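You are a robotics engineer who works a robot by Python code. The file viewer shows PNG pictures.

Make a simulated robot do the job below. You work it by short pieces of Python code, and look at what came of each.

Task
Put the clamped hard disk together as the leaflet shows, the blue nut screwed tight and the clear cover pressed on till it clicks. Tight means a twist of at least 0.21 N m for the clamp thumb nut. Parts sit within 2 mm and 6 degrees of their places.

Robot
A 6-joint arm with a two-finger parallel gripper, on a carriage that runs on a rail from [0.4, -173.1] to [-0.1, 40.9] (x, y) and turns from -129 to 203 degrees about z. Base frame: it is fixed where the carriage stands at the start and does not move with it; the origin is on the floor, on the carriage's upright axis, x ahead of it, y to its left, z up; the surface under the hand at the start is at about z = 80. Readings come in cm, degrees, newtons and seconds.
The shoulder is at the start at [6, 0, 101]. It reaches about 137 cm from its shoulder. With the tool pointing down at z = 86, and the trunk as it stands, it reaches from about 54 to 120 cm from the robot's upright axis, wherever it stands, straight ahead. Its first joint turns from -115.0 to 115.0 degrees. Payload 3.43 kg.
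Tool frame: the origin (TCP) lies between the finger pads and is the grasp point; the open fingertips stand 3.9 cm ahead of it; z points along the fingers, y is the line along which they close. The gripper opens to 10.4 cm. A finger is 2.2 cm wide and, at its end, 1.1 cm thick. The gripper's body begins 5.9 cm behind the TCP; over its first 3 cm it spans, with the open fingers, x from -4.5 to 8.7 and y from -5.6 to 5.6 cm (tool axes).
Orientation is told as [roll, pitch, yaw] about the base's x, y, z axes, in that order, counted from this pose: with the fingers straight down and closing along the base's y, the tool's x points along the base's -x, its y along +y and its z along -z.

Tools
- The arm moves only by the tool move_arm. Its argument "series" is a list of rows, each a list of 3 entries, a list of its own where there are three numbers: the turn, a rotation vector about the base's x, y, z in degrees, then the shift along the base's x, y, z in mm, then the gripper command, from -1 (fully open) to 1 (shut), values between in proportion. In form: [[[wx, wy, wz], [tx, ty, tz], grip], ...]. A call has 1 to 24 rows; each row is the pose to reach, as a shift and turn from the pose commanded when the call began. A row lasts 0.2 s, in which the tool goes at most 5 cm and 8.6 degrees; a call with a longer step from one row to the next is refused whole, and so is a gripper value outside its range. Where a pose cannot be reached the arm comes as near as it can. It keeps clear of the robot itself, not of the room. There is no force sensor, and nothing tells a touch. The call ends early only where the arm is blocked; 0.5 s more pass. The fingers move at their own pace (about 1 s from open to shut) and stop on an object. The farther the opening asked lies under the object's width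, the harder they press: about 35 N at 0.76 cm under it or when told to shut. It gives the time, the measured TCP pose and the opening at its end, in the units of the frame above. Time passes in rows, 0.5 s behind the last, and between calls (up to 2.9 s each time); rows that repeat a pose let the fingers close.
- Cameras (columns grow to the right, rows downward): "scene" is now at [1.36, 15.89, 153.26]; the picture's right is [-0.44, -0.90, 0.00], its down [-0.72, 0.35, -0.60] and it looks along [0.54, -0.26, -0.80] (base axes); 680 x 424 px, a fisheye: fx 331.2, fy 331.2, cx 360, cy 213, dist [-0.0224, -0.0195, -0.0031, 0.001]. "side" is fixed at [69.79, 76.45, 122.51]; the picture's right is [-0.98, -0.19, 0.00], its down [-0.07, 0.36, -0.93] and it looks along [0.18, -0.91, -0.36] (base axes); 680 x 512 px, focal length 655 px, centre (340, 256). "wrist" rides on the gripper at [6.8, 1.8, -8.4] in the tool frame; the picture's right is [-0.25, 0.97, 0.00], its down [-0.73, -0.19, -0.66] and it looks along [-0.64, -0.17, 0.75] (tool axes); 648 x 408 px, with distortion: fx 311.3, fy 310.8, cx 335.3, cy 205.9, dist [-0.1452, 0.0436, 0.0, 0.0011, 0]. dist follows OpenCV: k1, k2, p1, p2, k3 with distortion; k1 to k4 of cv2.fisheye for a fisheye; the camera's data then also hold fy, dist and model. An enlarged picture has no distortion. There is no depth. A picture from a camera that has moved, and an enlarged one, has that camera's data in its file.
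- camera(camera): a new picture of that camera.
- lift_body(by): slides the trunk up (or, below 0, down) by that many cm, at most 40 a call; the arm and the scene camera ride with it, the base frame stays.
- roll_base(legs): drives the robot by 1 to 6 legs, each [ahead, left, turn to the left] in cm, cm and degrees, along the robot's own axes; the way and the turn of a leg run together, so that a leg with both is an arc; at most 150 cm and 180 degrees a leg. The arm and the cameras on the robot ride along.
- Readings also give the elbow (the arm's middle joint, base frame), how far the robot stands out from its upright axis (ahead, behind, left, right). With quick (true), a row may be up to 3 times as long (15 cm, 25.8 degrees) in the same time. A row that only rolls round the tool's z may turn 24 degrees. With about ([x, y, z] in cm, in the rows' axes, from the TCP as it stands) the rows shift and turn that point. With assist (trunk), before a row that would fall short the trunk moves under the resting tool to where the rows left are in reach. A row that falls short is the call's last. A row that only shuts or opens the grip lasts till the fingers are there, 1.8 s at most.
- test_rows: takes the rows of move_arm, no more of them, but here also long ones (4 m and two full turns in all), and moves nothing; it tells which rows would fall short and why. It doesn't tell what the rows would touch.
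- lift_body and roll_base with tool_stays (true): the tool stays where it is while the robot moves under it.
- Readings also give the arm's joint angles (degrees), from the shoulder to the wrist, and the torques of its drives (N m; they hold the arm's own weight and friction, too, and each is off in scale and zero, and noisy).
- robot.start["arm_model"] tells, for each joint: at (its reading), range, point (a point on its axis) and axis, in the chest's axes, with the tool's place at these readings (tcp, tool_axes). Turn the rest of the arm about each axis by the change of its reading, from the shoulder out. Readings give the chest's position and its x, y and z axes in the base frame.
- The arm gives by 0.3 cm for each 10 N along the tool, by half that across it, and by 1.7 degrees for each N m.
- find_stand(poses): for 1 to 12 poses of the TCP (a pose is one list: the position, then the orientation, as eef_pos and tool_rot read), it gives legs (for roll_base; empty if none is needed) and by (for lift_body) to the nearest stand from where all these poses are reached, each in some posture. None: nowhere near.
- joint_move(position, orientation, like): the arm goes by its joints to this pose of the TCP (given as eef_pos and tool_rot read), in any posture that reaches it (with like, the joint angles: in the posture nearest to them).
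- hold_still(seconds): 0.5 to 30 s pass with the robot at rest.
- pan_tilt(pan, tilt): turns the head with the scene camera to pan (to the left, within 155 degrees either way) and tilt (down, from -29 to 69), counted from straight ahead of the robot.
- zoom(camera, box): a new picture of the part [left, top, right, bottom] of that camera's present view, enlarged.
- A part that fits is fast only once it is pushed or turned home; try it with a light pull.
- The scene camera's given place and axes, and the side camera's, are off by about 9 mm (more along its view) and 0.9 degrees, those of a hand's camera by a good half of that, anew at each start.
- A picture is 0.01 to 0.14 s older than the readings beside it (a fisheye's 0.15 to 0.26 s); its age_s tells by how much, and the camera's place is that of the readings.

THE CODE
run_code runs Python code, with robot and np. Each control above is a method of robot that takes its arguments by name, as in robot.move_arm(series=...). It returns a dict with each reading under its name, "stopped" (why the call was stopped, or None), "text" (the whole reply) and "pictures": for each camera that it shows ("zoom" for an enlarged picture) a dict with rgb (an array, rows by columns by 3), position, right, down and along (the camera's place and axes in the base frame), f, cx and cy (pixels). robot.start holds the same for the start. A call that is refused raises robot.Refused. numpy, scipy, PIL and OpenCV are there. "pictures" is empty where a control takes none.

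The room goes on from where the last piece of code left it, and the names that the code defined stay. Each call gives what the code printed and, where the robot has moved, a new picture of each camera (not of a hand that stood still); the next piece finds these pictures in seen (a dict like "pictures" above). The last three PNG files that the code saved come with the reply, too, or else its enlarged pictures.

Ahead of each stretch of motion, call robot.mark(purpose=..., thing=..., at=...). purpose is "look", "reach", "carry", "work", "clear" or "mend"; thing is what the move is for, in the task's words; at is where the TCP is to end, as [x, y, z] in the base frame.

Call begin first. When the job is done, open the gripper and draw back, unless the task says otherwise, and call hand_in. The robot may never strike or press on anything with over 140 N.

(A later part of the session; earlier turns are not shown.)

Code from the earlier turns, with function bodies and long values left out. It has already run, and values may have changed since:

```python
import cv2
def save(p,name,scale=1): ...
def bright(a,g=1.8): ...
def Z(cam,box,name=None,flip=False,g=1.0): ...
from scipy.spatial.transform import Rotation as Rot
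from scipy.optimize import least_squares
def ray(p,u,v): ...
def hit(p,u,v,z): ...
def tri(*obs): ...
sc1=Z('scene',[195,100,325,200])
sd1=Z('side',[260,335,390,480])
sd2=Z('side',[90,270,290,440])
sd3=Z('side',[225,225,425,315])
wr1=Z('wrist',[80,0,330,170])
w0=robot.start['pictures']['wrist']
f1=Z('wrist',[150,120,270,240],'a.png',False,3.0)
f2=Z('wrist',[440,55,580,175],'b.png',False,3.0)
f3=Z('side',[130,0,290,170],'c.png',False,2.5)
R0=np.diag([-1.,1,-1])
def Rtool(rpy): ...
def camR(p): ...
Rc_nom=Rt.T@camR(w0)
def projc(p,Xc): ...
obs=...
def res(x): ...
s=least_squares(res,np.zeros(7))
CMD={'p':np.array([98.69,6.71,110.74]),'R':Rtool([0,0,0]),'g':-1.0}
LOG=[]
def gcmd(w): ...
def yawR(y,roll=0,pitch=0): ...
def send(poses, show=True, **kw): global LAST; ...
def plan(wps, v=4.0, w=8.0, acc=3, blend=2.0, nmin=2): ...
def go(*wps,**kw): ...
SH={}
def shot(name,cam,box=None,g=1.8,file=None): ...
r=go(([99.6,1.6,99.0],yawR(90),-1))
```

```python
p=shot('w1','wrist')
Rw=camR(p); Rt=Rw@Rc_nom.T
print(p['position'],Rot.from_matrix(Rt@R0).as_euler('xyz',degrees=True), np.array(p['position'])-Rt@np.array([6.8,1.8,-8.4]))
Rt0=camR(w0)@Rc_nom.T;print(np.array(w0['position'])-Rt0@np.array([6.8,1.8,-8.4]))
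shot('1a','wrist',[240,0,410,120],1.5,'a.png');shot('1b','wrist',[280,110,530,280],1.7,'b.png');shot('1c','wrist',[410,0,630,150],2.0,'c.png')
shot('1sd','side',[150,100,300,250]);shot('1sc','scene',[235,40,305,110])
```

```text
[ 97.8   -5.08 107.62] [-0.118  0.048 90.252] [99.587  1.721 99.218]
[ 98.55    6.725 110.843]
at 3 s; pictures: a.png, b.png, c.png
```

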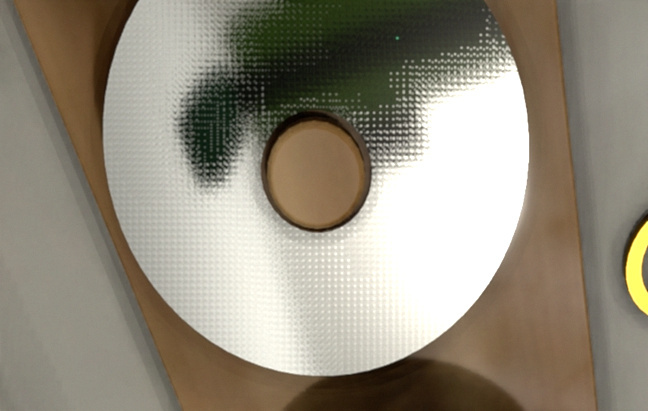

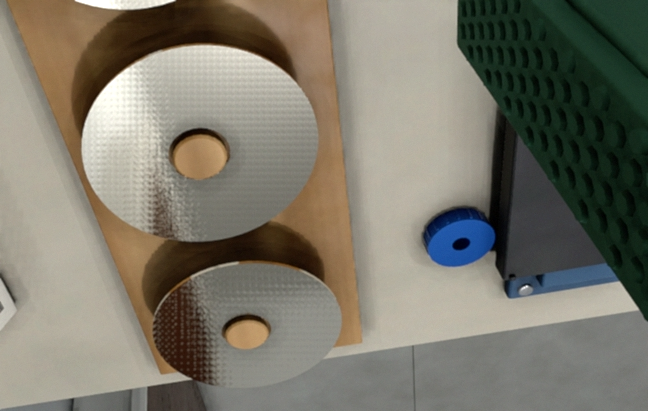

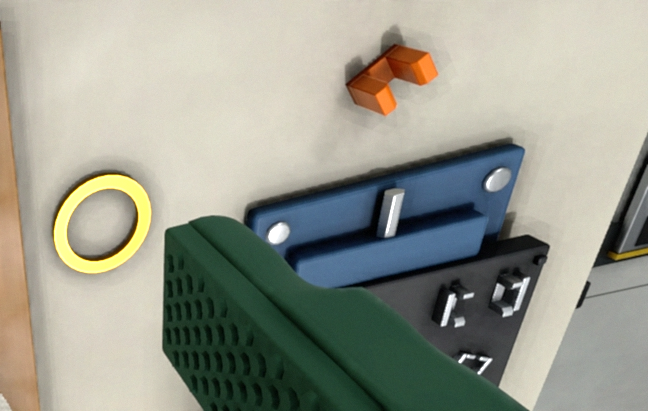

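```python
TC0=np.array([6.8,1.8,-8.4])
def rv(x): return Rot.from_rotvec(x,degrees=True).as_matrix()
V={'wrist':np.array([0.1,-0.3,0.04,-0.7,-0.38,0.36]),'side':np.zeros(6),'scene':np.zeros(6),'fing':np.array([5.2,1.1,3.9]),'bias':np.zeros(6)}
PRI={'wrist':(np.zeros(6),np.array([.4,.4,.4,.5,.5,.5])),'side':(np.zeros(6),np.array([.7,.7,.7,.9,.9,.9])),'scene':(np.zeros(6),np.array([.7,.7,.7,.9,.9,.9])),
     'fing':(np.array([5.2,1.1,3.9]),np.array([.08,.05,.02]))}
del V['bias']
OBS=[]   # dict(shot,kind,name,uv,sig)
def toolpose(p,V=V):
    d=V.get('k%d'%p['k'],np.zeros(6)); c=p['cmd']
    return rv(d[:3])@c['R'],c['p']+d[3:]
SCENE0=(camR(sc1),np.array(sc1['position']))
def campose(p,V=V):
    d=V[p['cam']]
    if p['cam']=='wrist':
        Rt,pt=toolpose(p,V); return Rt@rv(d[:3])@Rc_nom, pt+Rt@(TC0+d[3:])
    if '_R' not in p: p['_R']=camR(p)
    return rv(d[:3])@p['_R'],np.array(p['position'])+d[3:]
def proj(p,X,V=V):
    if isinstance(p,str): p=SH[p]
    R,t=campose(p,V); return projc(p,(np.atleast_2d(X)-t)@R)
def cray(p,u,v):
    if isinstance(p,str): p=SH[p]
    R,t=campose(p); q=dict(p); q['right'],q['down'],q['along']=R.T; q['position']=t; return q
def H(p,u,v,z): return hit(cray(p,u,v),u,v,z)
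def T(*obs): return tri(*[(cray(*o),o[1],o[2]) for o in obs])
def addk(k):
    n='k%d'%k
    if n not in V: V[n]=np.zeros(6); PRI[n]=(np.zeros(6),np.array([.12,.12,.15,.05,.05,.05]))
def addp(shot_,name,u,v,sig=1.5):
    addk(SH[shot_]['k']); OBS.append(dict(shot=shot_,kind='pt',name=name,uv=np.array([u,v],float),sig=sig))
def addt(shot_,fn,u,v,sig=2.0):
    addk(SH[shot_]['k']); OBS.append(dict(shot=shot_,kind='tool',name=fn,uv=np.array([u,v],float),sig=sig))
def circ(c,ang): return np.c_[c[0]+c[3]*np.cos(ang),c[1]+c[3]*np.sin(ang),np.full(len(ang),c[2])]
def ores(o,V,cache):
    p=SH[o['shot']]
    key=(p['cam'],p['k'])
    if key not in cache: cache[key]=campose(p,V)
    R,t=cache[key]
    if o['kind']=='pt': return (projc(p,(V[o['name']][:3]-t)@R)[0]-o['uv'])/o['sig']
    if o['kind']=='tool':
        Rt,pt=toolpose(p,V); sx,sy=o['name']; f=V['fing']
        X=pt+Rt@np.array([sx*f[1],sy*f[0],f[2]])
        return (projc(p,(X-t)@R)[0]-o['uv'])/o['sig']
    if o['kind']=='circ':
        q=projc(p,(circ(V[o['name']],o['ang'])-t)@R)
        return ((q-o['uv'])*o['n']).sum(1)/o['sig']
def deps(o):
    p=SH[o['shot']]; d=[p['cam']]
    if p['cam']=='wrist' or o['kind']=='tool': d.append('k%d'%p['k'])
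    d.append('fing' if o['kind']=='tool' else o['name'])
    return d
EXTRA=[]
def solve(free=None,iters=8,verbose=True):
    names=[n for n in V if free is None or n in free]
    off={};m=0
    for n in names: off[n]=m;m+=len(V[n])
    ob=[o for o in OBS if any(d in off for d in deps(o))]
    for it in range(iters):
        A=np.zeros((m,m));b=np.zeros(m);cache={};cost=0
        items=[(lambda o=o:(lambda c:ores(o,V,c)))() for o in ob]; dps=[deps(o) for o in ob]
        for fn,dp in EXTRA: items.append(lambda c,fn=fn:np.atleast_1d(fn(V))); dps.append(dp)
        for fn,dp in zip(items,dps):
            r=fn(cache); idx=[];J=[]
            for d in dp:
                if d not in off: continue
                for i in range(len(V[d])):
                    V[d][i]+=1e-4; r2=fn({} if (d in('wrist','side','scene') or d[0]=='k' and d[1:].lstrip('-').isdigit()) else cache); V[d][i]-=1e-4
                    J.append((r2-r)/1e-4); idx.append(off[d]+i)
            if not idx: continue
            J=np.array(J).T; w=1/np.sqrt(1+(r/2.5)**2); cost+=(w*r*r).sum()
            A[np.ix_(idx,idx)]+=J.T@(J*w[:,None]); b[idx]-=J.T@(w*r)
        for n in names:
            sl=slice(off[n],off[n]+len(V[n]))
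            if n in PRI:
                mu,sg=PRI[n]; A[sl,sl]+=np.diag(1/sg**2); b[sl]-=(V[n]-mu)/sg**2
            else: A[sl,sl]+=np.eye(len(V[n]))*1e-2
        dx=np.linalg.solve(A,b)
        for n in names: V[n]+=dx[off[n]:off[n]+len(V[n])]
        if np.abs(dx).max()<2e-3: break
    C=np.linalg.inv(A); global SD; SD={n:np.sqrt(np.diag(C))[off[n]:off[n]+len(V[n])] for n in names}
    if verbose:
        print('cost',cost,'it',it)
        for n in names: print(n,V[n],'+-',SD[n])
        for o in ob:
            r=ores(o,V,{})
            if np.sqrt((r**2).mean())>1.8: print('  big',o['shot'],o['name'],r[:4]*o['sig'])
def initpts():
    for n in set(o['name'] for o in OBS if o['kind']=='pt'):
        if n not in V:
            ob=[(o['shot'],*o['uv']) for o in OBS if o['kind']=='pt' and o['name']==n]
            V[n]=T(*ob)[0] if len(ob)>1 else H(*ob[0],82)
data={'s_a':dict(peg3=(162,227),peg2=(455,141)),'s_b':dict(peg1=(374,76),bPP=(509,221)),
's_c':dict(redA=(122,269),redB=(207,291),bMM=(144,107),spA=(409,291)),
'1a':dict(peg3=(316,175)),'1b':dict(peg2=(200,157),peg1=(247,334),nut=(461,244),boltPP=(526,290),bPP=(161,374),bPM=(362,343)),
'1c':dict(ring1=(102,224),boltMP=(278,233),boltMM=(497,180)),
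'sd1':dict(boltPP=(157,416),boltPM=(396,446),boltMP=(307,75),nut=(88,313),spin=(332,178),pivot=(351,73),pin1=(263,96),pin2=(288,45),ring1=(165,50)),
'sd2':dict(peg1=(216,371),peg2=(343,217),peg3=(440,98)),'sd3':dict(redA=(199,198),redB=(151,217),bMM=(269,246),spA=(50,261)),
'sc1':dict(boltPP=(158,471),boltPM=(178,537),boltMP=(423,385),boltMM=(452,444),spin=(262,432),pivot=(355,397),pin1=(323,384),pin2=(371,369),nut=(210,419),ring1=(423,336),peg1=(153,299),peg2=(303,256),peg3=(445,214),bPM=(103,407),bPP=(73,309))}
for s_,d in data.items():
    for n,uv in d.items(): addp(s_,n,*uv)
for p_,sxy,uv in (('f1',(1,-1),(351,74)),('f1',(-1,-1),(424,197)),('f2',(1,1),(164,100)),('f2',(-1,1),(162,256))): addt(p_,sxy,*uv,sig=3)
PRI['k-1']=(np.zeros(6),np.array([.12,.12,.15,.05,.05,.05]))
initpts();solve()
save(bright(SH['1sd']['rgb'],2.5),'a.png');save(bright(SH['s_sdL']['rgb'],2),'b.png')
```

```text
cost 7.1424549007534255 it 3
wrist [ 0.418 -0.249  0.13  -0.838 -0.314  0.54 ] +- [0.189 0.214 0.182 0.09  0.064 0.126]
side [ 0.417 -0.406 -0.074 -0.859  0.724  0.054] +- [0.331 0.387 0.217 0.435 0.488 0.521]
scene [ 0.304  0.249 -0.576  0.755 -0.143  0.402] +- [0.309 0.31  0.285 0.625 0.628 0.652]
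fing [5.252 1.05  3.899] +- [0.058 0.022 0.02 ]
k-1 [-0.028 -0.014 -0.088  0.008 -0.003 -0.001] +- [0.116 0.114 0.12  0.048 0.048 0.048]
k0 [ 0.003 -0.01   0.102 -0.008  0.001 -0.001] +- [0.116 0.117 0.121 0.048 0.048 0.048]
boltPM [79.115 26.615 80.845] +- [0.19  0.198 0.255]
spin [82.514 19.094 84.252] +- [0.16  0.169 0.229]
peg1 [100.5    23.075  83.736] +- [0.096 0.15  0.233]
pin2 [85.893 10.729 83.791] +- [0.137 0.151 0.224]
redA [ 99.858 -26.848  80.537] +- [0.161 0.414 0.428]
nut [89.332 22.329 80.826] +- [0.128 0.158 0.235]
bPP [106.493  29.128  80.625] +- [0.136 0.218 0.303]
peg3 [100.551   0.683  83.788] +- [0.066 0.072 0.233]
pivot [83.337 12.523 84.007] +- [0.15  0.155 0.225]
boltMM [79.212  7.582 80.881] +- [0.181 0.123 0.222]
peg2 [100.525  11.881  83.747] +- [0.076 0.1   0.226]
bPM [94.54  29.022 80.637] +- [0.142 0.206 0.274]
bMM [ 94.693 -20.946  80.6  ] +- [0.129 0.293 0.366]
redB [101.654 -24.036  80.45 ] +- [0.16  0.366 0.409]
ring1 [91.768  5.949 80.333] +- [0.099 0.097 0.232]
boltMP [86.004  7.599 80.841] +- [0.128 0.109 0.222]
pin1 [85.896 14.157 83.821] +- [0.139 0.155 0.225]
boltPP [85.918 26.597 80.852] +- [0.15  0.178 0.241]
spA [103.561 -14.426  81.877] +- [0.132 0.225 0.337]
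at 3 s; pictures: a.png, b.png
```

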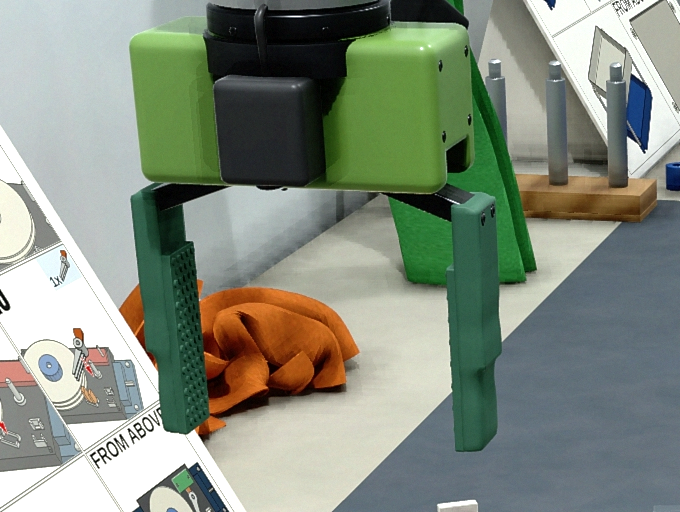

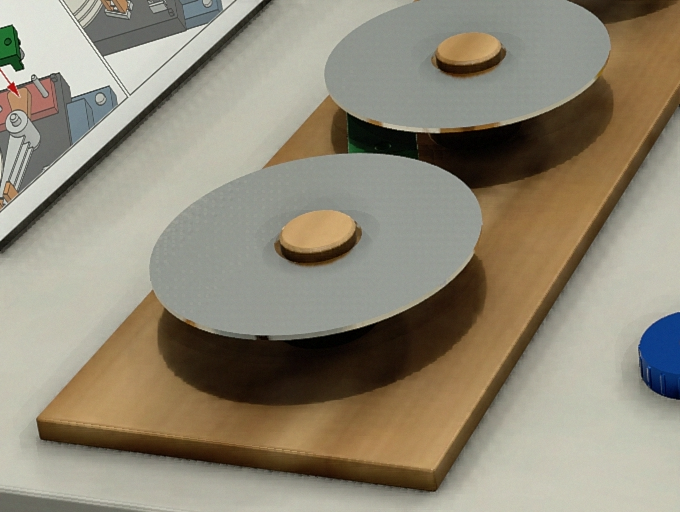

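```python
def overlay(name,pts=[],lines=[],file='a.png',g=2.0,crop=None,scale=1):
    p=SH[name]; im=bright(p['rgb'],g).copy(); o=np.zeros(2)
    if crop: im=im[crop[1]:crop[3],crop[0]:crop[2]]; o=np.array(crop[:2])
    if scale!=1: im=cv2.resize(im,None,fx=scale,fy=scale,interpolation=cv2.INTER_CUBIC)
    im=np.ascontiguousarray(im)
    tf=lambda q:(q-o+0.5)*scale-0.5
    for X in pts:
        for q in tf(proj(p,X)):
            if np.abs(q).max()<5000: cv2.circle(im,tuple(int(round(v*16)) for v in q),24,(255,0,255),-1,cv2.LINE_AA,4)
    for L in lines:
        q=tf(proj(p,L))
        if np.abs(q).max()<20000: cv2.polylines(im,[np.round(q*16).astype(np.int32)],False,(255,0,0),1,cv2.LINE_AA,4)
    save(im,file)
def tips(name,w=None,z=None):
    Rt,pt=toolpose(SH[name]); f=V['fing']; hw=f[0] if w is None else w/2+f[0]-5.2
    return np.array([pt+Rt@np.array([sx*f[1],sy*hw,f[2] if z is None else z]) for sx in(-1,1) for sy in(-1,1)])
shot('1sdf','side',[165,190,280,245])
print(proj('1sdf',tips('1sdf')),proj('f3',tips('f3')))
overlay('1sdf',[tips('1sdf')],file='a.png',g=3);overlay('f3',[tips('f3')],file='b.png',g=3,crop=(200,350,440,500),scale=3)
```

```text
[[ 88.095 313.585]
 [549.455 340.504]
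 [127.014 283.273]
 [578.793 308.905]] [[350.573 409.228]
 [242.385 466.376]
 [399.534 410.797]
 [297.407 468.47 ]]
at 3 s; pictures: a.png, b.png
```

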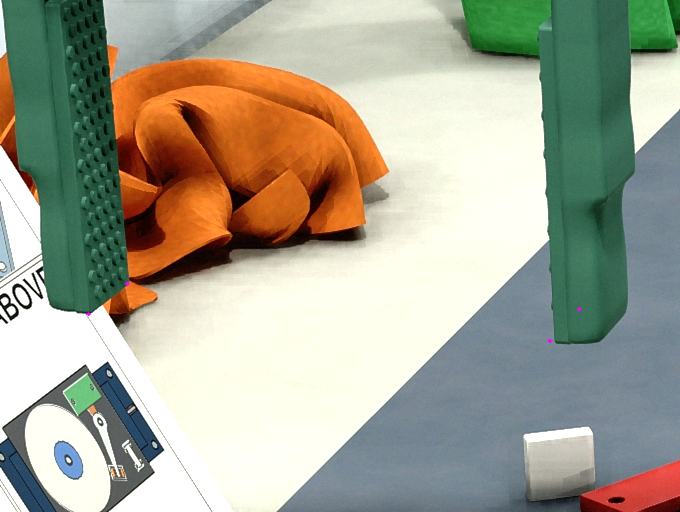

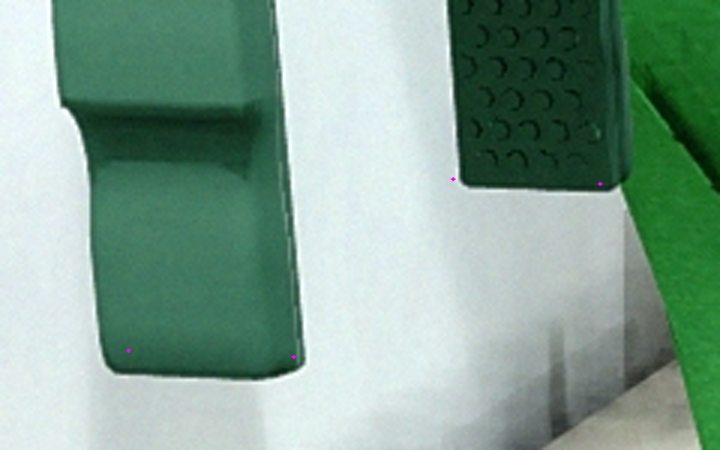

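```python
addt('1sdf',(-1,-1),89,313);addt('1sdf',(1,-1),127,283);addt('1sdf',(-1,1),554,343)
addt('f3',(-1,-1),353,411.5,1.5);addt('f3',(1,-1),403,413,1.5);addt('f3',(1,1),301,471,1.5)
solve(verbose=False)
from scipy.ndimage import map_coordinates,gaussian_filter
def edges(shot_,X,Xn,d=8,sm=1.0,thr=3,sign=0):
    # X: 3D curve points; Xn: tangent-neighbour points
    p=SH[shot_]; q=proj(p,X); t=proj(p,Xn)-q; n=np.c_[t[:,1],-t[:,0]]; n/=np.linalg.norm(n,axis=1)[:,None]
    im=gaussian_filter(p['rgb'].astype(float),(sm,sm,0)); h,w=im.shape[:2]
    s=np.arange(-d,d+.01,.25); out=[];tt=np.c_[-n[:,1],n[:,0]]
    for i in range(len(q)):
        if not(d+3<q[i,0]<w-d-3 and d+3<q[i,1]<h-d-3): continue
        prof=0
        for a in(-2,-1,0,1,2):
            pts=q[i]+s[:,None]*n[i]+a*tt[i]
            prof=prof+np.stack([map_coordinates(im[...,c],[pts[:,1],pts[:,0]],order=1) for c in range(3)],1)/5
        gr=np.gradient(prof,axis=0)*4; g=np.linalg.norm(gr,axis=1)
        if sign: g=g*(sign*gr.sum(1)>0)
        g=gaussian_filter(g,2); j=g.argmax()
        if g[j]<thr or j<2 or j>len(s)-3: continue
        out.append((i,q[i]+s[j]*n[i],n[i]))
    return out
def addc(shot_,name,a0=0,a1=360,N=48,d=8,sig=None,thr=3,sign=0):
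    addk(SH[shot_]['k'])
    ang=np.radians(np.linspace(a0,a1,N,endpoint=False)); c=V[name]
    e=edges(shot_,circ(c,ang),circ(c,ang+1e-3),d,thr=thr,sign=sign)
    OBS[:]=[o for o in OBS if not(o['shot']==shot_ and o['name']==name and o['kind']=='circ')]
    if len(e)<4: print('few',shot_,name);return
    OBS.append(dict(shot=shot_,kind='circ',name=name,ang=ang[[x[0] for x in e]],uv=np.array([x[1] for x in e]),n=np.array([x[2] for x in e]),sig=sig or 1.5))
A_=np.radians(np.arange(0,361,5))
for i in (1,2,3): V['pl%d'%i]=np.r_[V['peg%d'%i][:2],V['peg%d'%i][2]-0.35,4.75]
overlay('1a',lines=[circ(V['pl3'],A_)],file='a.png',g=1.2);overlay('sd2',lines=[circ(V['pl%d'%i],A_) for i in(1,2,3)],file='b.png');overlay('s_a',lines=[circ(V['pl%d'%i],A_) for i in(1,2,3)],file='c.png',g=1.3)
```

```text
at 3 s; pictures: a.png, b.png, c.png
```

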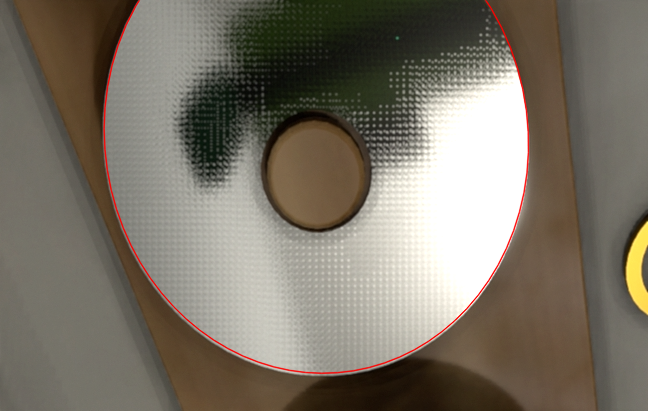

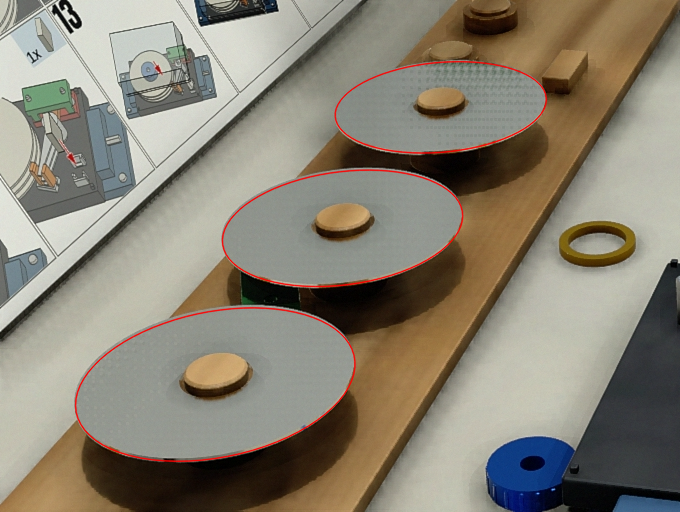

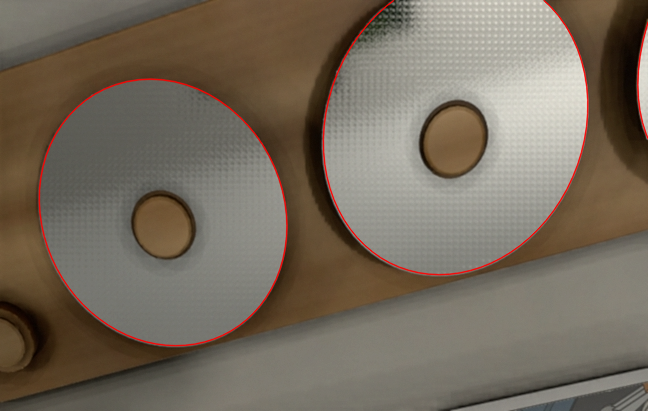

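```python
for i in(1,2,3): PRI['pl%d'%i]=(V['pl%d'%i].copy(),np.array([1,1,1,.02]))
addc('1a','pl3',0,360,d=6);addc('s_a','pl3',d=5);addc('s_a','pl2',d=5);addc('s_b','pl1',d=5);addc('1b','pl2',0,180,24,d=5);addc('1b','pl1',0,180,24,d=4)
for i in(1,2,3): addc('sd2','pl%d'%i,185,375,24,d=5)
solve()
shot('sd_hub','side',[285,370,365,430],2.2,'a.png');shot('sd_pl','side',[125,400,185,445],2.2,'b.png');shot('sd_end','side',[290,340,390,400],2.2,'c.png')
```

```text
cost 23.429816527821263 it 2
wrist [ 0.396 -0.287  0.191 -0.801 -0.298  0.486] +- [0.136 0.141 0.157 0.04  0.049 0.051]
side [ 0.389 -0.089 -0.11  -0.627  0.786  0.248] +- [0.161 0.121 0.179 0.258 0.248 0.222]
scene [ 0.39   0.34  -0.535  0.854 -0.325  0.624] +- [0.276 0.273 0.252 0.399 0.576 0.579]
fing [5.284 1.058 3.9  ] +- [0.021 0.017 0.02 ]
k-1 [-0.024 -0.023 -0.119  0.013  0.004 -0.034] +- [0.106 0.107 0.108 0.042 0.043 0.04 ]
k0 [-0.004  0.004  0.139 -0.013 -0.006  0.03 ] +- [0.109 0.108 0.108 0.042 0.043 0.04 ]
boltPM [79.096 26.596 80.962] +- [0.118 0.14  0.138]
spin [82.512 19.07  84.357] +- [0.102 0.132 0.115]
peg1 [100.504  23.091  83.785] +- [0.084 0.074 0.098]
pin2 [85.882 10.709 83.889] +- [0.092 0.131 0.107]
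redA [ 99.777 -26.723  80.648] +- [0.128 0.25  0.204]
nut [89.31  22.326 80.911] +- [0.094 0.096 0.102]
bPP [106.51   29.136  80.688] +- [0.12  0.125 0.171]
peg3 [100.533   0.674  83.811] +- [0.059 0.059 0.088]
pivot [83.328 12.499 84.115] +- [0.095 0.132 0.109]
boltMM [79.183  7.562 80.984] +- [0.108 0.102 0.124]
peg2 [100.514  11.895  83.792] +- [0.066 0.065 0.088]
bPM [94.519 29.017 80.727] +- [0.124 0.14  0.149]
bMM [ 94.631 -20.808  80.739] +- [0.104 0.183 0.167]
redB [101.579 -23.94   80.541] +- [0.125 0.229 0.194]
ring1 [91.736  5.932 80.41 ] +- [0.071 0.076 0.088]
boltMP [85.976  7.577 80.94 ] +- [0.077 0.084 0.088]
pin1 [85.89  14.137 83.917] +- [0.095 0.129 0.109]
boltPP [85.899 26.591 80.947] +- [0.105 0.106 0.11 ]
spA [103.507 -14.376  81.936] +- [0.104 0.157 0.152]
pl1 [100.523  23.072  83.537   4.754] +- [0.08  0.069 0.082 0.014]
pl2 [100.533  11.875  83.545   4.755] +- [0.06  0.057 0.068 0.012]
pl3 [100.546   0.694  83.543   4.75 ] +- [0.054 0.056 0.066 0.013]
at 3 s; pictures: a.png, b.png, c.png
```

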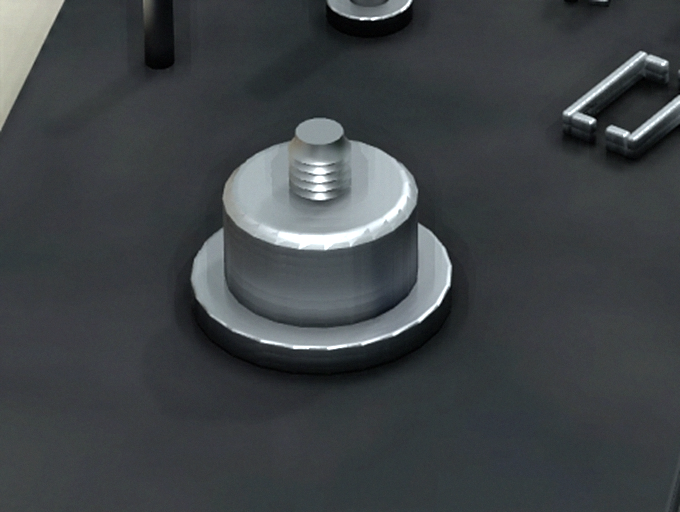

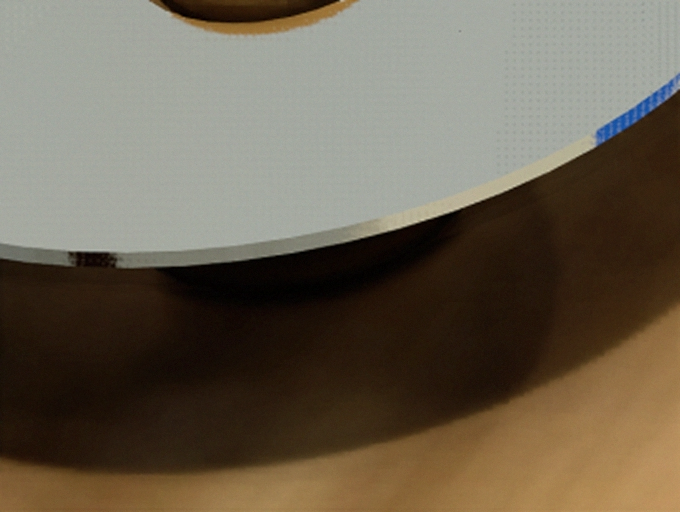

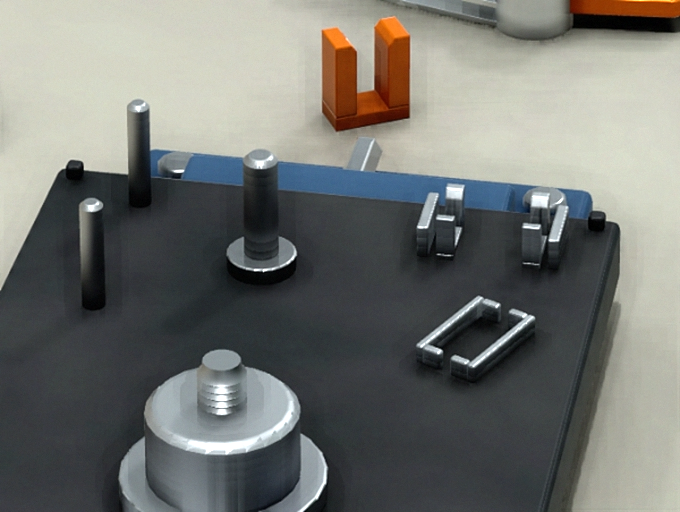

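```python
def Zat(shot_,u,v,xy):
    o,d=ray(cray(shot_,u,v),u,v); t=((np.array(xy[:2])-o[:2])@d[:2])/(d[:2]@d[:2]); return o+t*d
S=V['spin'][:2]
print('stud top',Zat('sd_hub',319,131,S))
print('flange top c',Zat('sd_hub',322,276,S), Zat('sd_hub',191,273,S),Zat('sd_hub',453,275,S))
print('hub sides',Zat('sd_hub',223,200,S),Zat('sd_hub',418,200,S))
dirn=(campose(SH['sd_hub'])[1][:2]-S);dirn/=np.linalg.norm(dirn)
print('flange front top/bottom',Zat('sd_hub',322,349,S+dirn*1.6),Zat('sd_hub',322,374,S+dirn*1.6))
print('hub front bottom, chamfer low, top',Zat('sd_hub',321,327,S+dirn*1.2),Zat('sd_hub',321,250,S+dirn*1.2),Zat('sd_hub',321,235,S+dirn*1.1),Zat('sd_hub',321,138,S-dirn*1.1))
print('pin base',Zat('sd_end',93,303,V['pin1']),Zat('sd_end',140,202,V['pin2']),Zat('sd_end',91,204,V['pin1']),Zat('sd_end',138,104,V['pin2']))
print('pivot top, flange',Zat('sd_end',260,157,V['pivot']),Zat('sd_end',261,254,V['pivot']))
P=V['pl1'][:2];d2=(campose(SH['sd_hub'])[1][:2]-P);d2/=np.linalg.norm(d2)
print('platter edge',H('sd_pl',200,249,83.54),Zat('sd_pl',200,265,H('sd_pl',200,249,83.54)))
print('board corner bottom',Zat('s_sdL',435,490,V['bPM']),Zat('s_sdL',435,472,V['bPM']),Zat('s_sdL',38,438,V['bPP']),Zat('s_sdL',38,421,V['bPP']))
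```

```text
stud top [82.534 19.075 84.377]
flange top c [82.523 19.073 82.239] [84.122 19.487 82.356] [80.9   18.746 82.243]
hub sides [83.714 19.372 83.412] [81.329 18.824 83.352]
flange front top/bottom [82.178 20.635 82.26 ] [82.182 20.636 81.893]
hub front bottom, chamfer low, top [82.276 20.247 82.306] [82.262 20.244 83.433] [82.282 20.146 83.584] [82.757 17.998 83.565]
pin base [85.885 14.136 81.979] [85.886 10.71  81.942] [85.874 14.133 83.909] [85.883 10.709 83.913]
pivot top, flange [83.317 12.497 84.155] [83.318 12.497 82.248]
platter edge [98.954 27.593 83.54 ] [98.97  27.602 83.377]
board corner bottom [94.544 29.03  80.055] [94.497 29.005 80.648] [106.476  29.109  80.088] [106.412  29.06   80.644]
at 3 s; pictures: none, as the robot has not moved
```

```python
robot.mark(purpose='reach',thing='first platter',at=[100.55,0.69,87.05])
r=go(([100.55,0.69,89.0],None,gcmd(9.95)))
shot('2w','wrist');shot('2a','wrist',[180,40,520,280],1.3,'a.png');p=shot('2sd','side',[160,260,290,345])
overlay('2sd',[tips('2sd',r['gripper_width'])],file='b.png',g=2.5)
overlay('2a',[tips('2a',r['gripper_width'])],[circ(V['pl3'],A_)],file='a.png',g=1.5)
save(bright(SH['2w']['rgb'],1.5),'c.png')
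```

```text
t 4.6 cmd [100.55   0.69  89.  ] meas [100.48, 0.77, 88.92] [0.1, 0.1, 90.3] w 9.95 tq [-3.36, -67.71, -4.51, -15.12, -0.03, -0.83, 0.23]
at 5 s; pictures: scene, wrist, side, b.png, a.png, c.png
```

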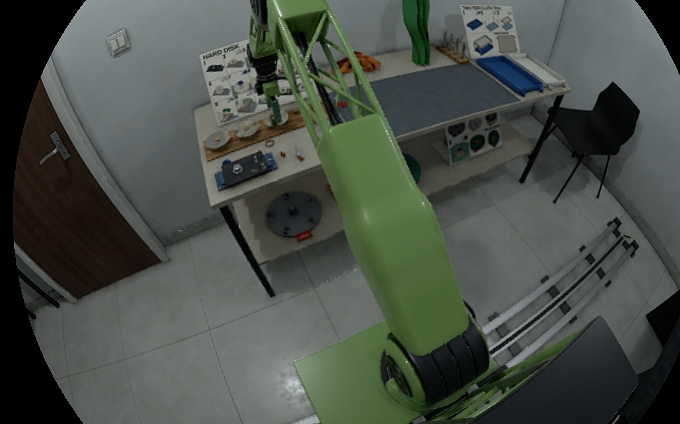

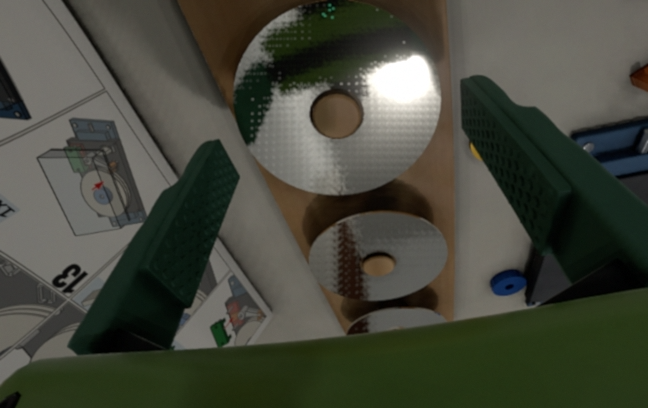

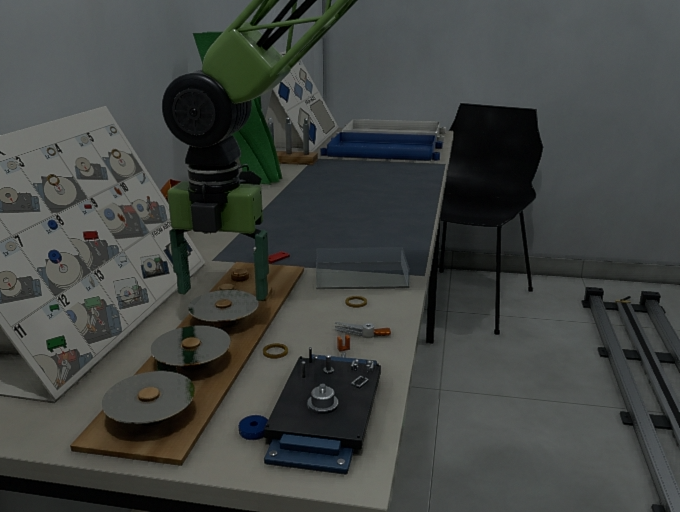

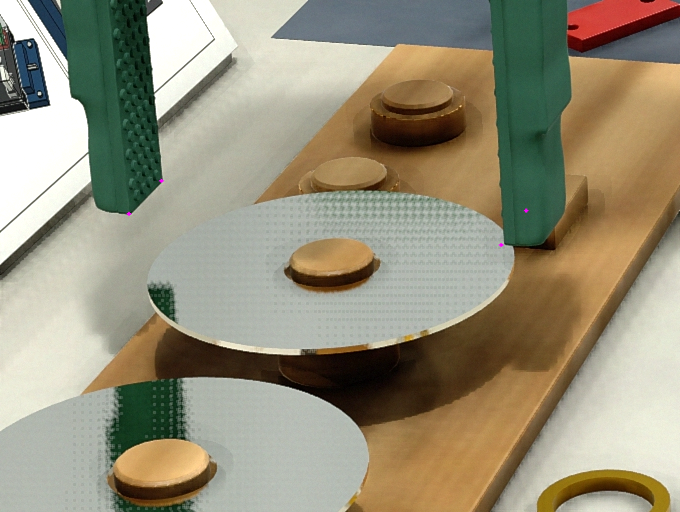

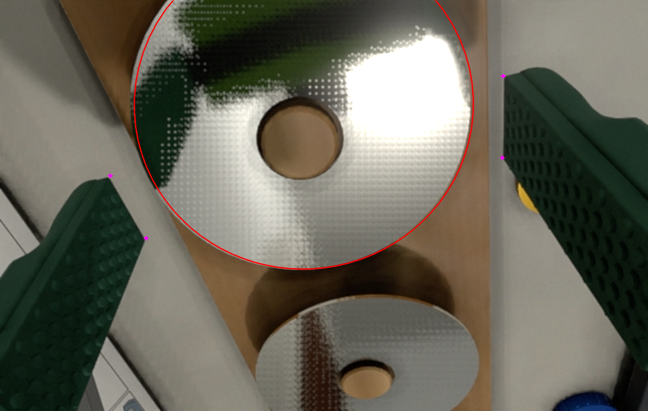

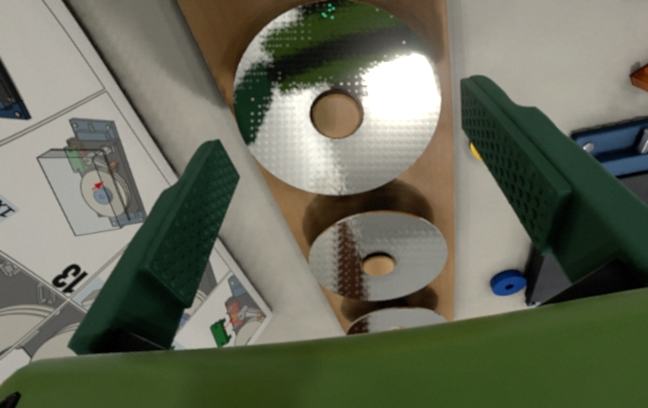

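```python
def addt(shot_,fn,u,v,sig=2.0,w=10.4):
    addk(SH[shot_]['k']); OBS.append(dict(shot=shot_,kind='tool',name=fn,uv=np.array([u,v],float),sig=sig,w=w))
_ores=ores
def ores(o,V,cache):
    if o['kind']=='tool':
        p=SH[o['shot']];R,t=campose(p,V);Rt,pt=toolpose(p,V); sx,sy=o['name']; f=V['fing']
        X=pt+Rt@np.array([sx*f[1],sy*(f[0]-5.2+o.get('w',10.4)/2),f[2]])
        return (projc(p,(X-t)@R)[0]-o['uv'])/o['sig']
    if o['kind']=='tcirc':
        p=SH[o['shot']];R,t=campose(p,V);Rt,pt=toolpose(p,V)
        q=projc(p,(pt+tcirc(V[o['name']],o['ang'])@Rt.T-t)@R)
        return ((q-o['uv'])*o['n']).sum(1)/o['sig']
    return _ores(o,V,cache)
def addk(k):
    n='k%d'%k
    if n not in V: V[n]=np.zeros(6); PRI[n]=(np.zeros(6),np.array([.15,.15,.25,.06,.06,.06]))
PRI['k0']=(np.zeros(6),np.array([.15,.15,.25,.06,.06,.06]))
shot('2b','wrist',[225,0,455,200]);shot('2c','wrist',[300,200,560,330],file='a.png');shot('2d','wrist',[555,50,648,190],file='b.png')
addc('2b','pl3',-20,200,36,d=7);addc('2c','pl2',0,180,24,d=6)
addt('2sd',(-1,-1),129,214,w=9.95);addt('2sd',(1,-1),161,181,w=9.95);addt('2sd',(-1,1),504,244,w=9.95)
solve(verbose=False)
for n in('wrist','side','fing','k-1','k0','k1','pl1','pl2','pl3','spin'): print(n,V[n],SD[n])
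print(proj('2c',[V['nut'],V['peg2']]),proj('2d',V['boltMP']))
```

```text
wrist [ 0.46  -0.283  0.232 -0.8   -0.267  0.481] [0.129 0.135 0.153 0.038 0.045 0.046]
side [ 0.414 -0.095 -0.126 -0.577  0.744  0.269] [0.153 0.112 0.175 0.252 0.235 0.21 ]
fing [5.292 1.057 3.9  ] [0.019 0.016 0.02 ]
k-1 [-0.004 -0.065 -0.085  0.025  0.005 -0.029] [0.103 0.104 0.114 0.041 0.042 0.039]
k0 [ 0.003 -0.039  0.205  0.003 -0.014  0.035] [0.11  0.119 0.121 0.04  0.04  0.037]
k1 [-0.066  0.05   0.118 -0.04   0.006  0.001] [0.115 0.132 0.145 0.042 0.042 0.042]
pl1 [100.548  23.062  83.554   4.752] [0.076 0.062 0.074 0.013]
pl2 [100.56   11.87   83.558   4.755] [0.053 0.05  0.057 0.011]
pl3 [100.579   0.687  83.543   4.753] [0.045 0.048 0.054 0.011]
spin [82.549 19.046 84.358] [0.096 0.129 0.11 ]
[[503.604 252.849]
 [183.262 196.257]] [[368.888 292.552]]
at 5 s; pictures: a.png, b.png
```

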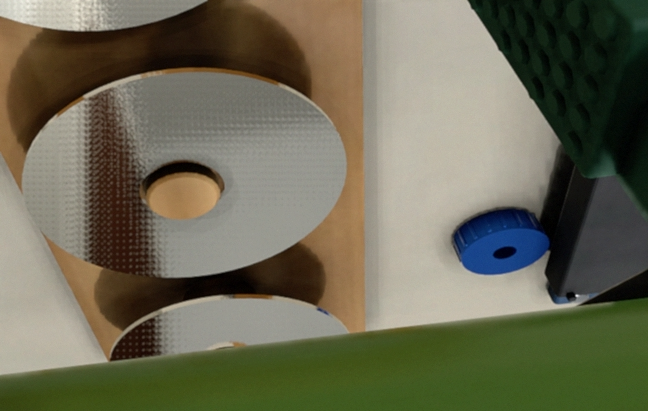

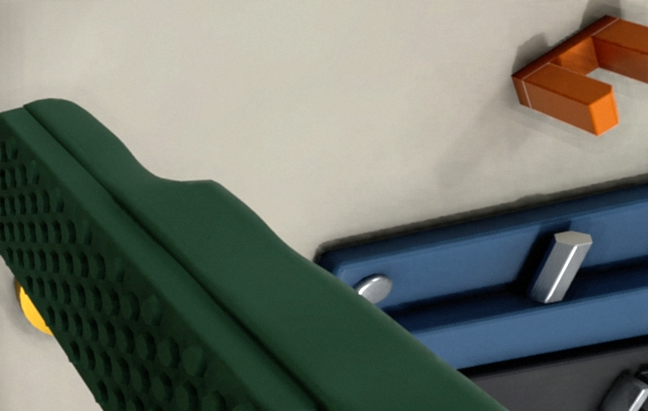

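```python
def grip(w,n=1):
    return send([(CMD['p'].copy(),CMD['R'],gcmd(w))]*n)
ps=plan([([100.60,0.68,87.04],None,None)],v=1.5)
ps+=[(ps[-1][0],ps[-1][1],gcmd(8.85))]*2
r=send(ps)
p=shot('3sd','side',[160,260,290,345],2.2,'a.png');shot('3a','wrist',[200,0,500,240],1.4,'b.png')
```

```text
t 6.6 cmd [100.6    0.68  87.04] meas [100.5, 0.7, 87.07] [0.1, 0.1, 90.3] w 9.53 tq [-3.9, -69.02, -4.37, -15.33, 0.01, -0.76, 0.23]
at 7 s; pictures: scene, wrist, side, a.png, b.png
```

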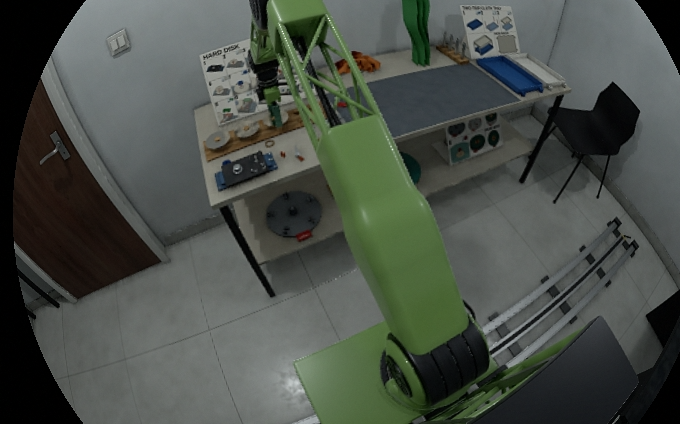

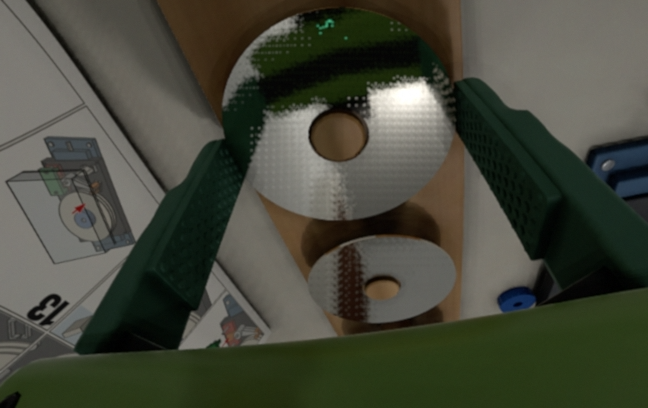

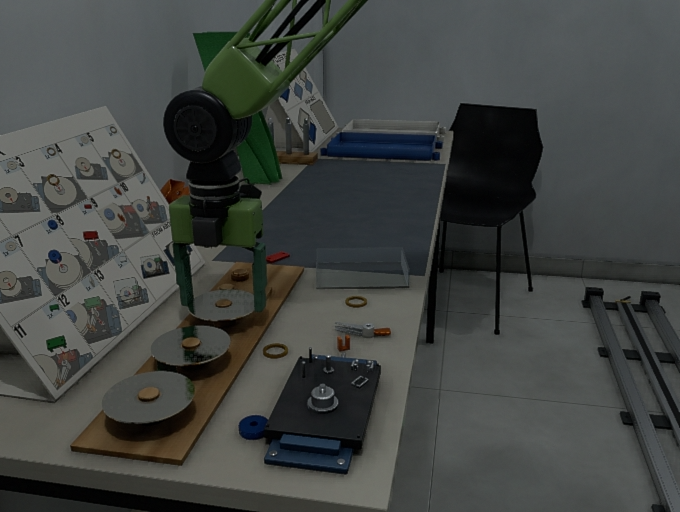

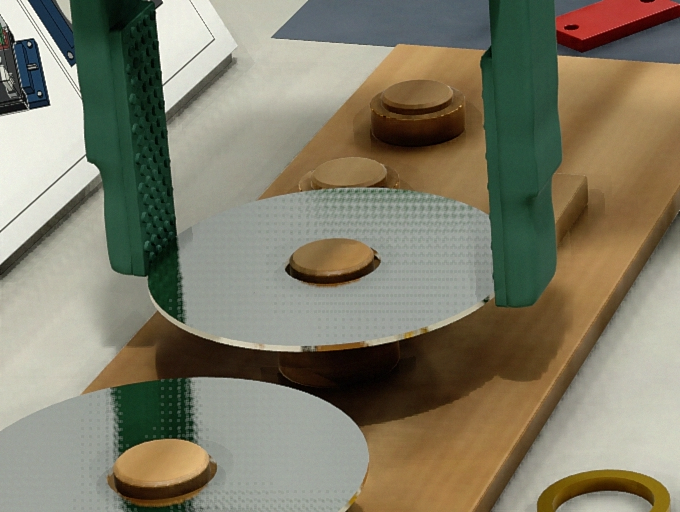

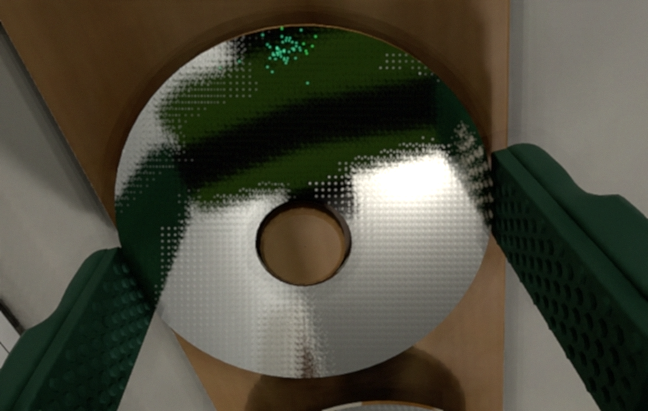

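```python
robot.mark(purpose='carry',thing='first platter',at=[82.55,19.05,85.9])
r=go(([100.6,0.68,91.0],None,None),([82.56,19.05,91.0],None,None),([82.56,19.05,88.4],None,None),v=3.0,blend=1.5)
shot('4w','wrist');shot('4a','wrist',[200,0,500,240],1.4,'a.png');shot('4sd','side',[255,330,395,435],2.2,'b.png');shot('4h','wrist',[290,90,390,180],1.6,'c.png')
```

```text
t 9.7 cmd [82.56 19.05 88.4 ] meas [82.51, 19.11, 88.45] [0.1, 0.1, 90.3] w 9.53 tq [-3.3, -59.04, -4.07, -12.02, 0.0, -0.86, 0.19]
at 10 s; pictures: scene, wrist, side, a.png, b.png, c.png
```

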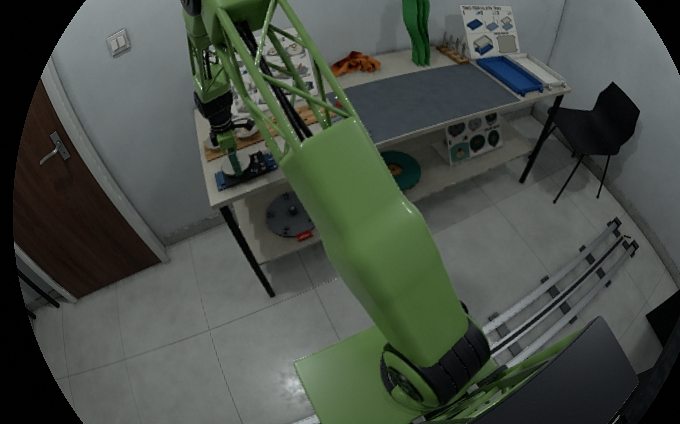

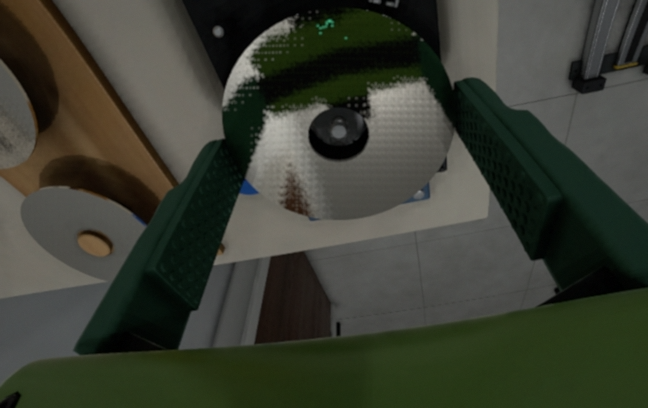

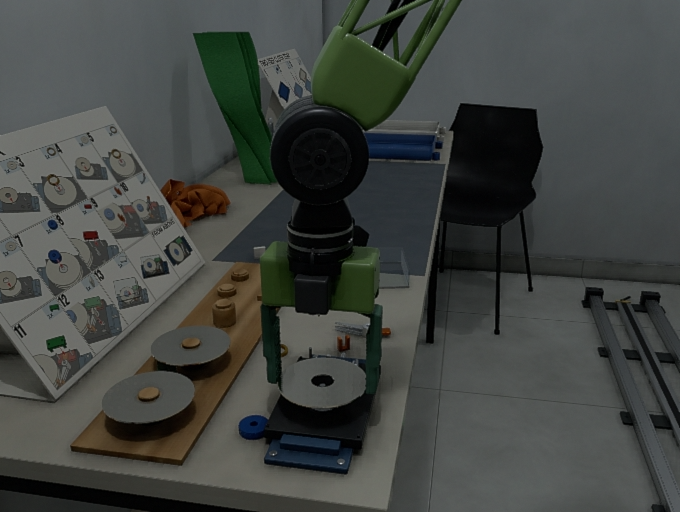

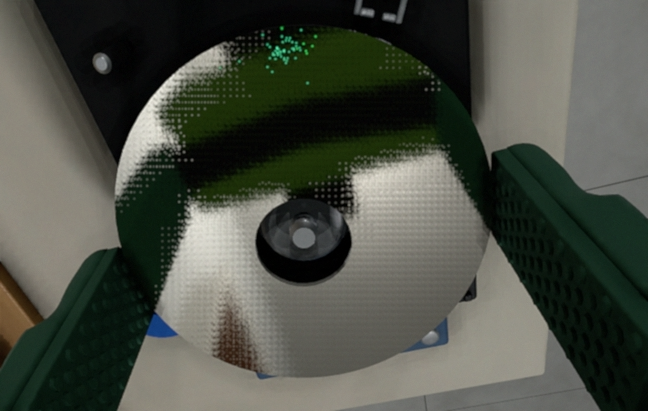

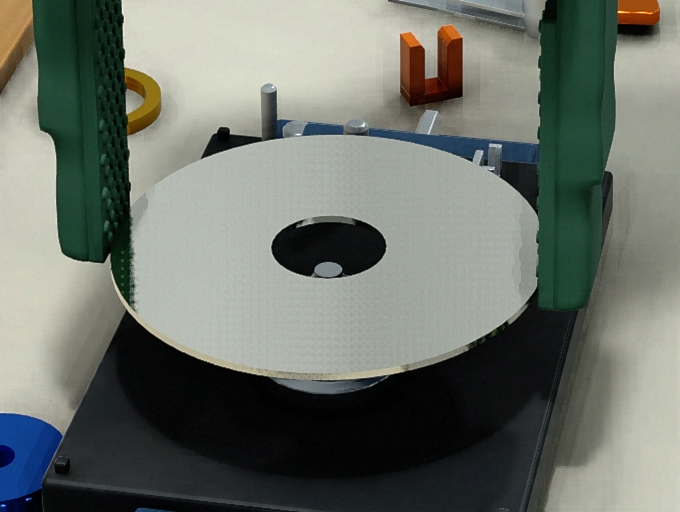

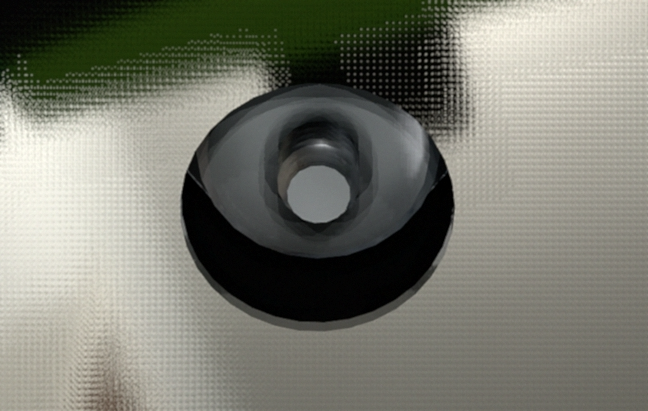

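```python
addp('4h','spin',318.5,194,2);addp('4sd','spin',328,269,1);addp('4a','pin1',101,63,1);addp('4w','peg1',94,244,0.7);addp('sd_hub','spin',319,131,1.5)
addp('sd_end','pin1',91,204);addp('sd_end','pin2',138,104);addp('sd_end','pivot',260,157)
V['h4']=np.array([82.53,19.05,84.98,4.75]);PRI['h4']=(V['h4'].copy(),np.array([1,1,1,.005]))
V['h4i']=np.array([82.53,19.05,84.98,1.25])
solve(verbose=False)
addc('4sd','h4',215,350,24,d=8);addc('4a','h4',40,150,16,d=6)
addc('4sd','h4i',20,190,16,d=6);addc('4h','h4i',200,340,16,d=8)
overlay('4sd',lines=[circ(V['h4'],A_),circ(V['h4i'],A_)],file='a.png');overlay('4h',[V['spin']],[circ(V['h4i'],A_)],file='b.png',g=1.5)
solve(verbose=False)
for n in('wrist','side','k3','spin','pin1','h4','h4i'): print(n,V[n],SD[n])
overlay('4a',[V['spin']],[circ(V['h4'],A_),circ(V['h4i'],A_)],file='c.png',g=1.5)
```

```text
wrist [ 0.5   -0.287  0.204 -0.802 -0.261  0.492] [0.111 0.127 0.133 0.037 0.038 0.042]
side [ 0.404 -0.077 -0.096 -0.596  0.701  0.259] [0.136 0.106 0.137 0.183 0.207 0.187]
k3 [ 0.052 -0.059  0.122 -0.005  0.018 -0.001] [0.146 0.135 0.171 0.049 0.051 0.053]
spin [82.542 19.132 84.46 ] [0.052 0.059 0.069]
pin1 [85.906 14.138 83.951] [0.05  0.051 0.071]
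h4 [82.535 19.058 85.006  4.75 ] [0.055 0.069 0.057 0.005]
h4i [82.541 19.049 84.998  1.243] [0.05  0.057 0.069 0.012]
at 10 s; pictures: a.png, b.png, c.png
```

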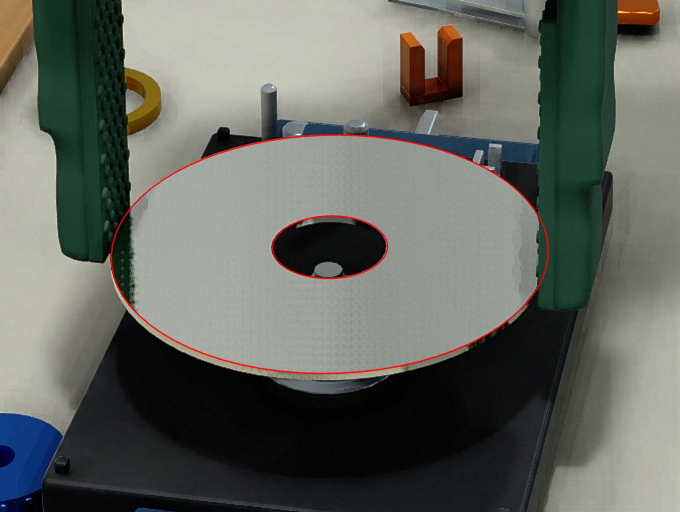

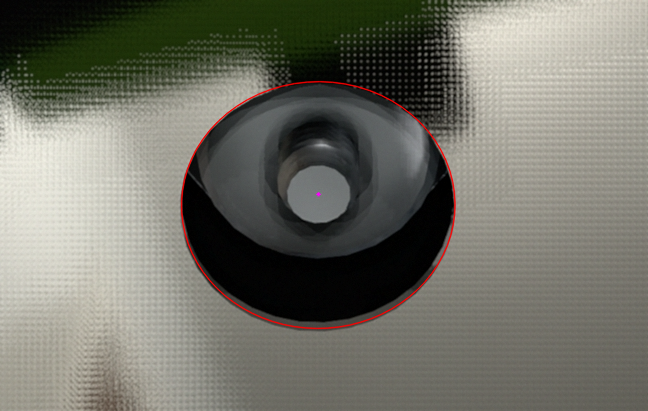

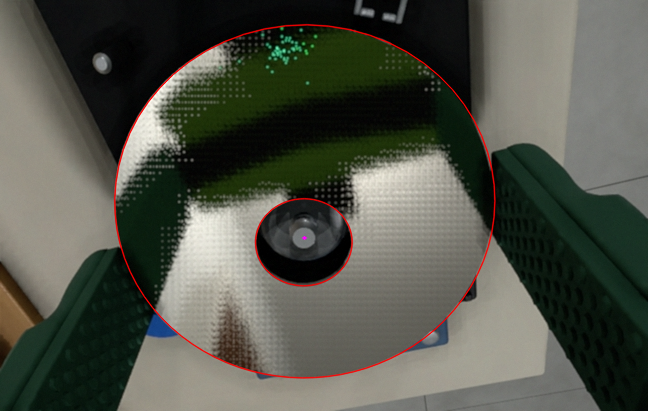

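```python
r=go(([82.565,19.125,87.8],None,None),([82.565,19.125,85.96],None,None),v=0.6,blend=0.2)
shot('5a','wrist',[200,0,500,240],1.6,'a.png');shot('5sd','side',[255,340,395,445],2.2,'b.png')
```

```text
t 11.4 cmd [82.565 19.125 85.96 ] meas [82.51, 19.21, 85.99] [0.1, 0.1, 90.3] w 9.53 tq [-4.12, -58.84, -3.97, -12.01, -0.08, -0.84, 0.24]
at 11 s; pictures: scene, wrist, side, a.png, b.png
```

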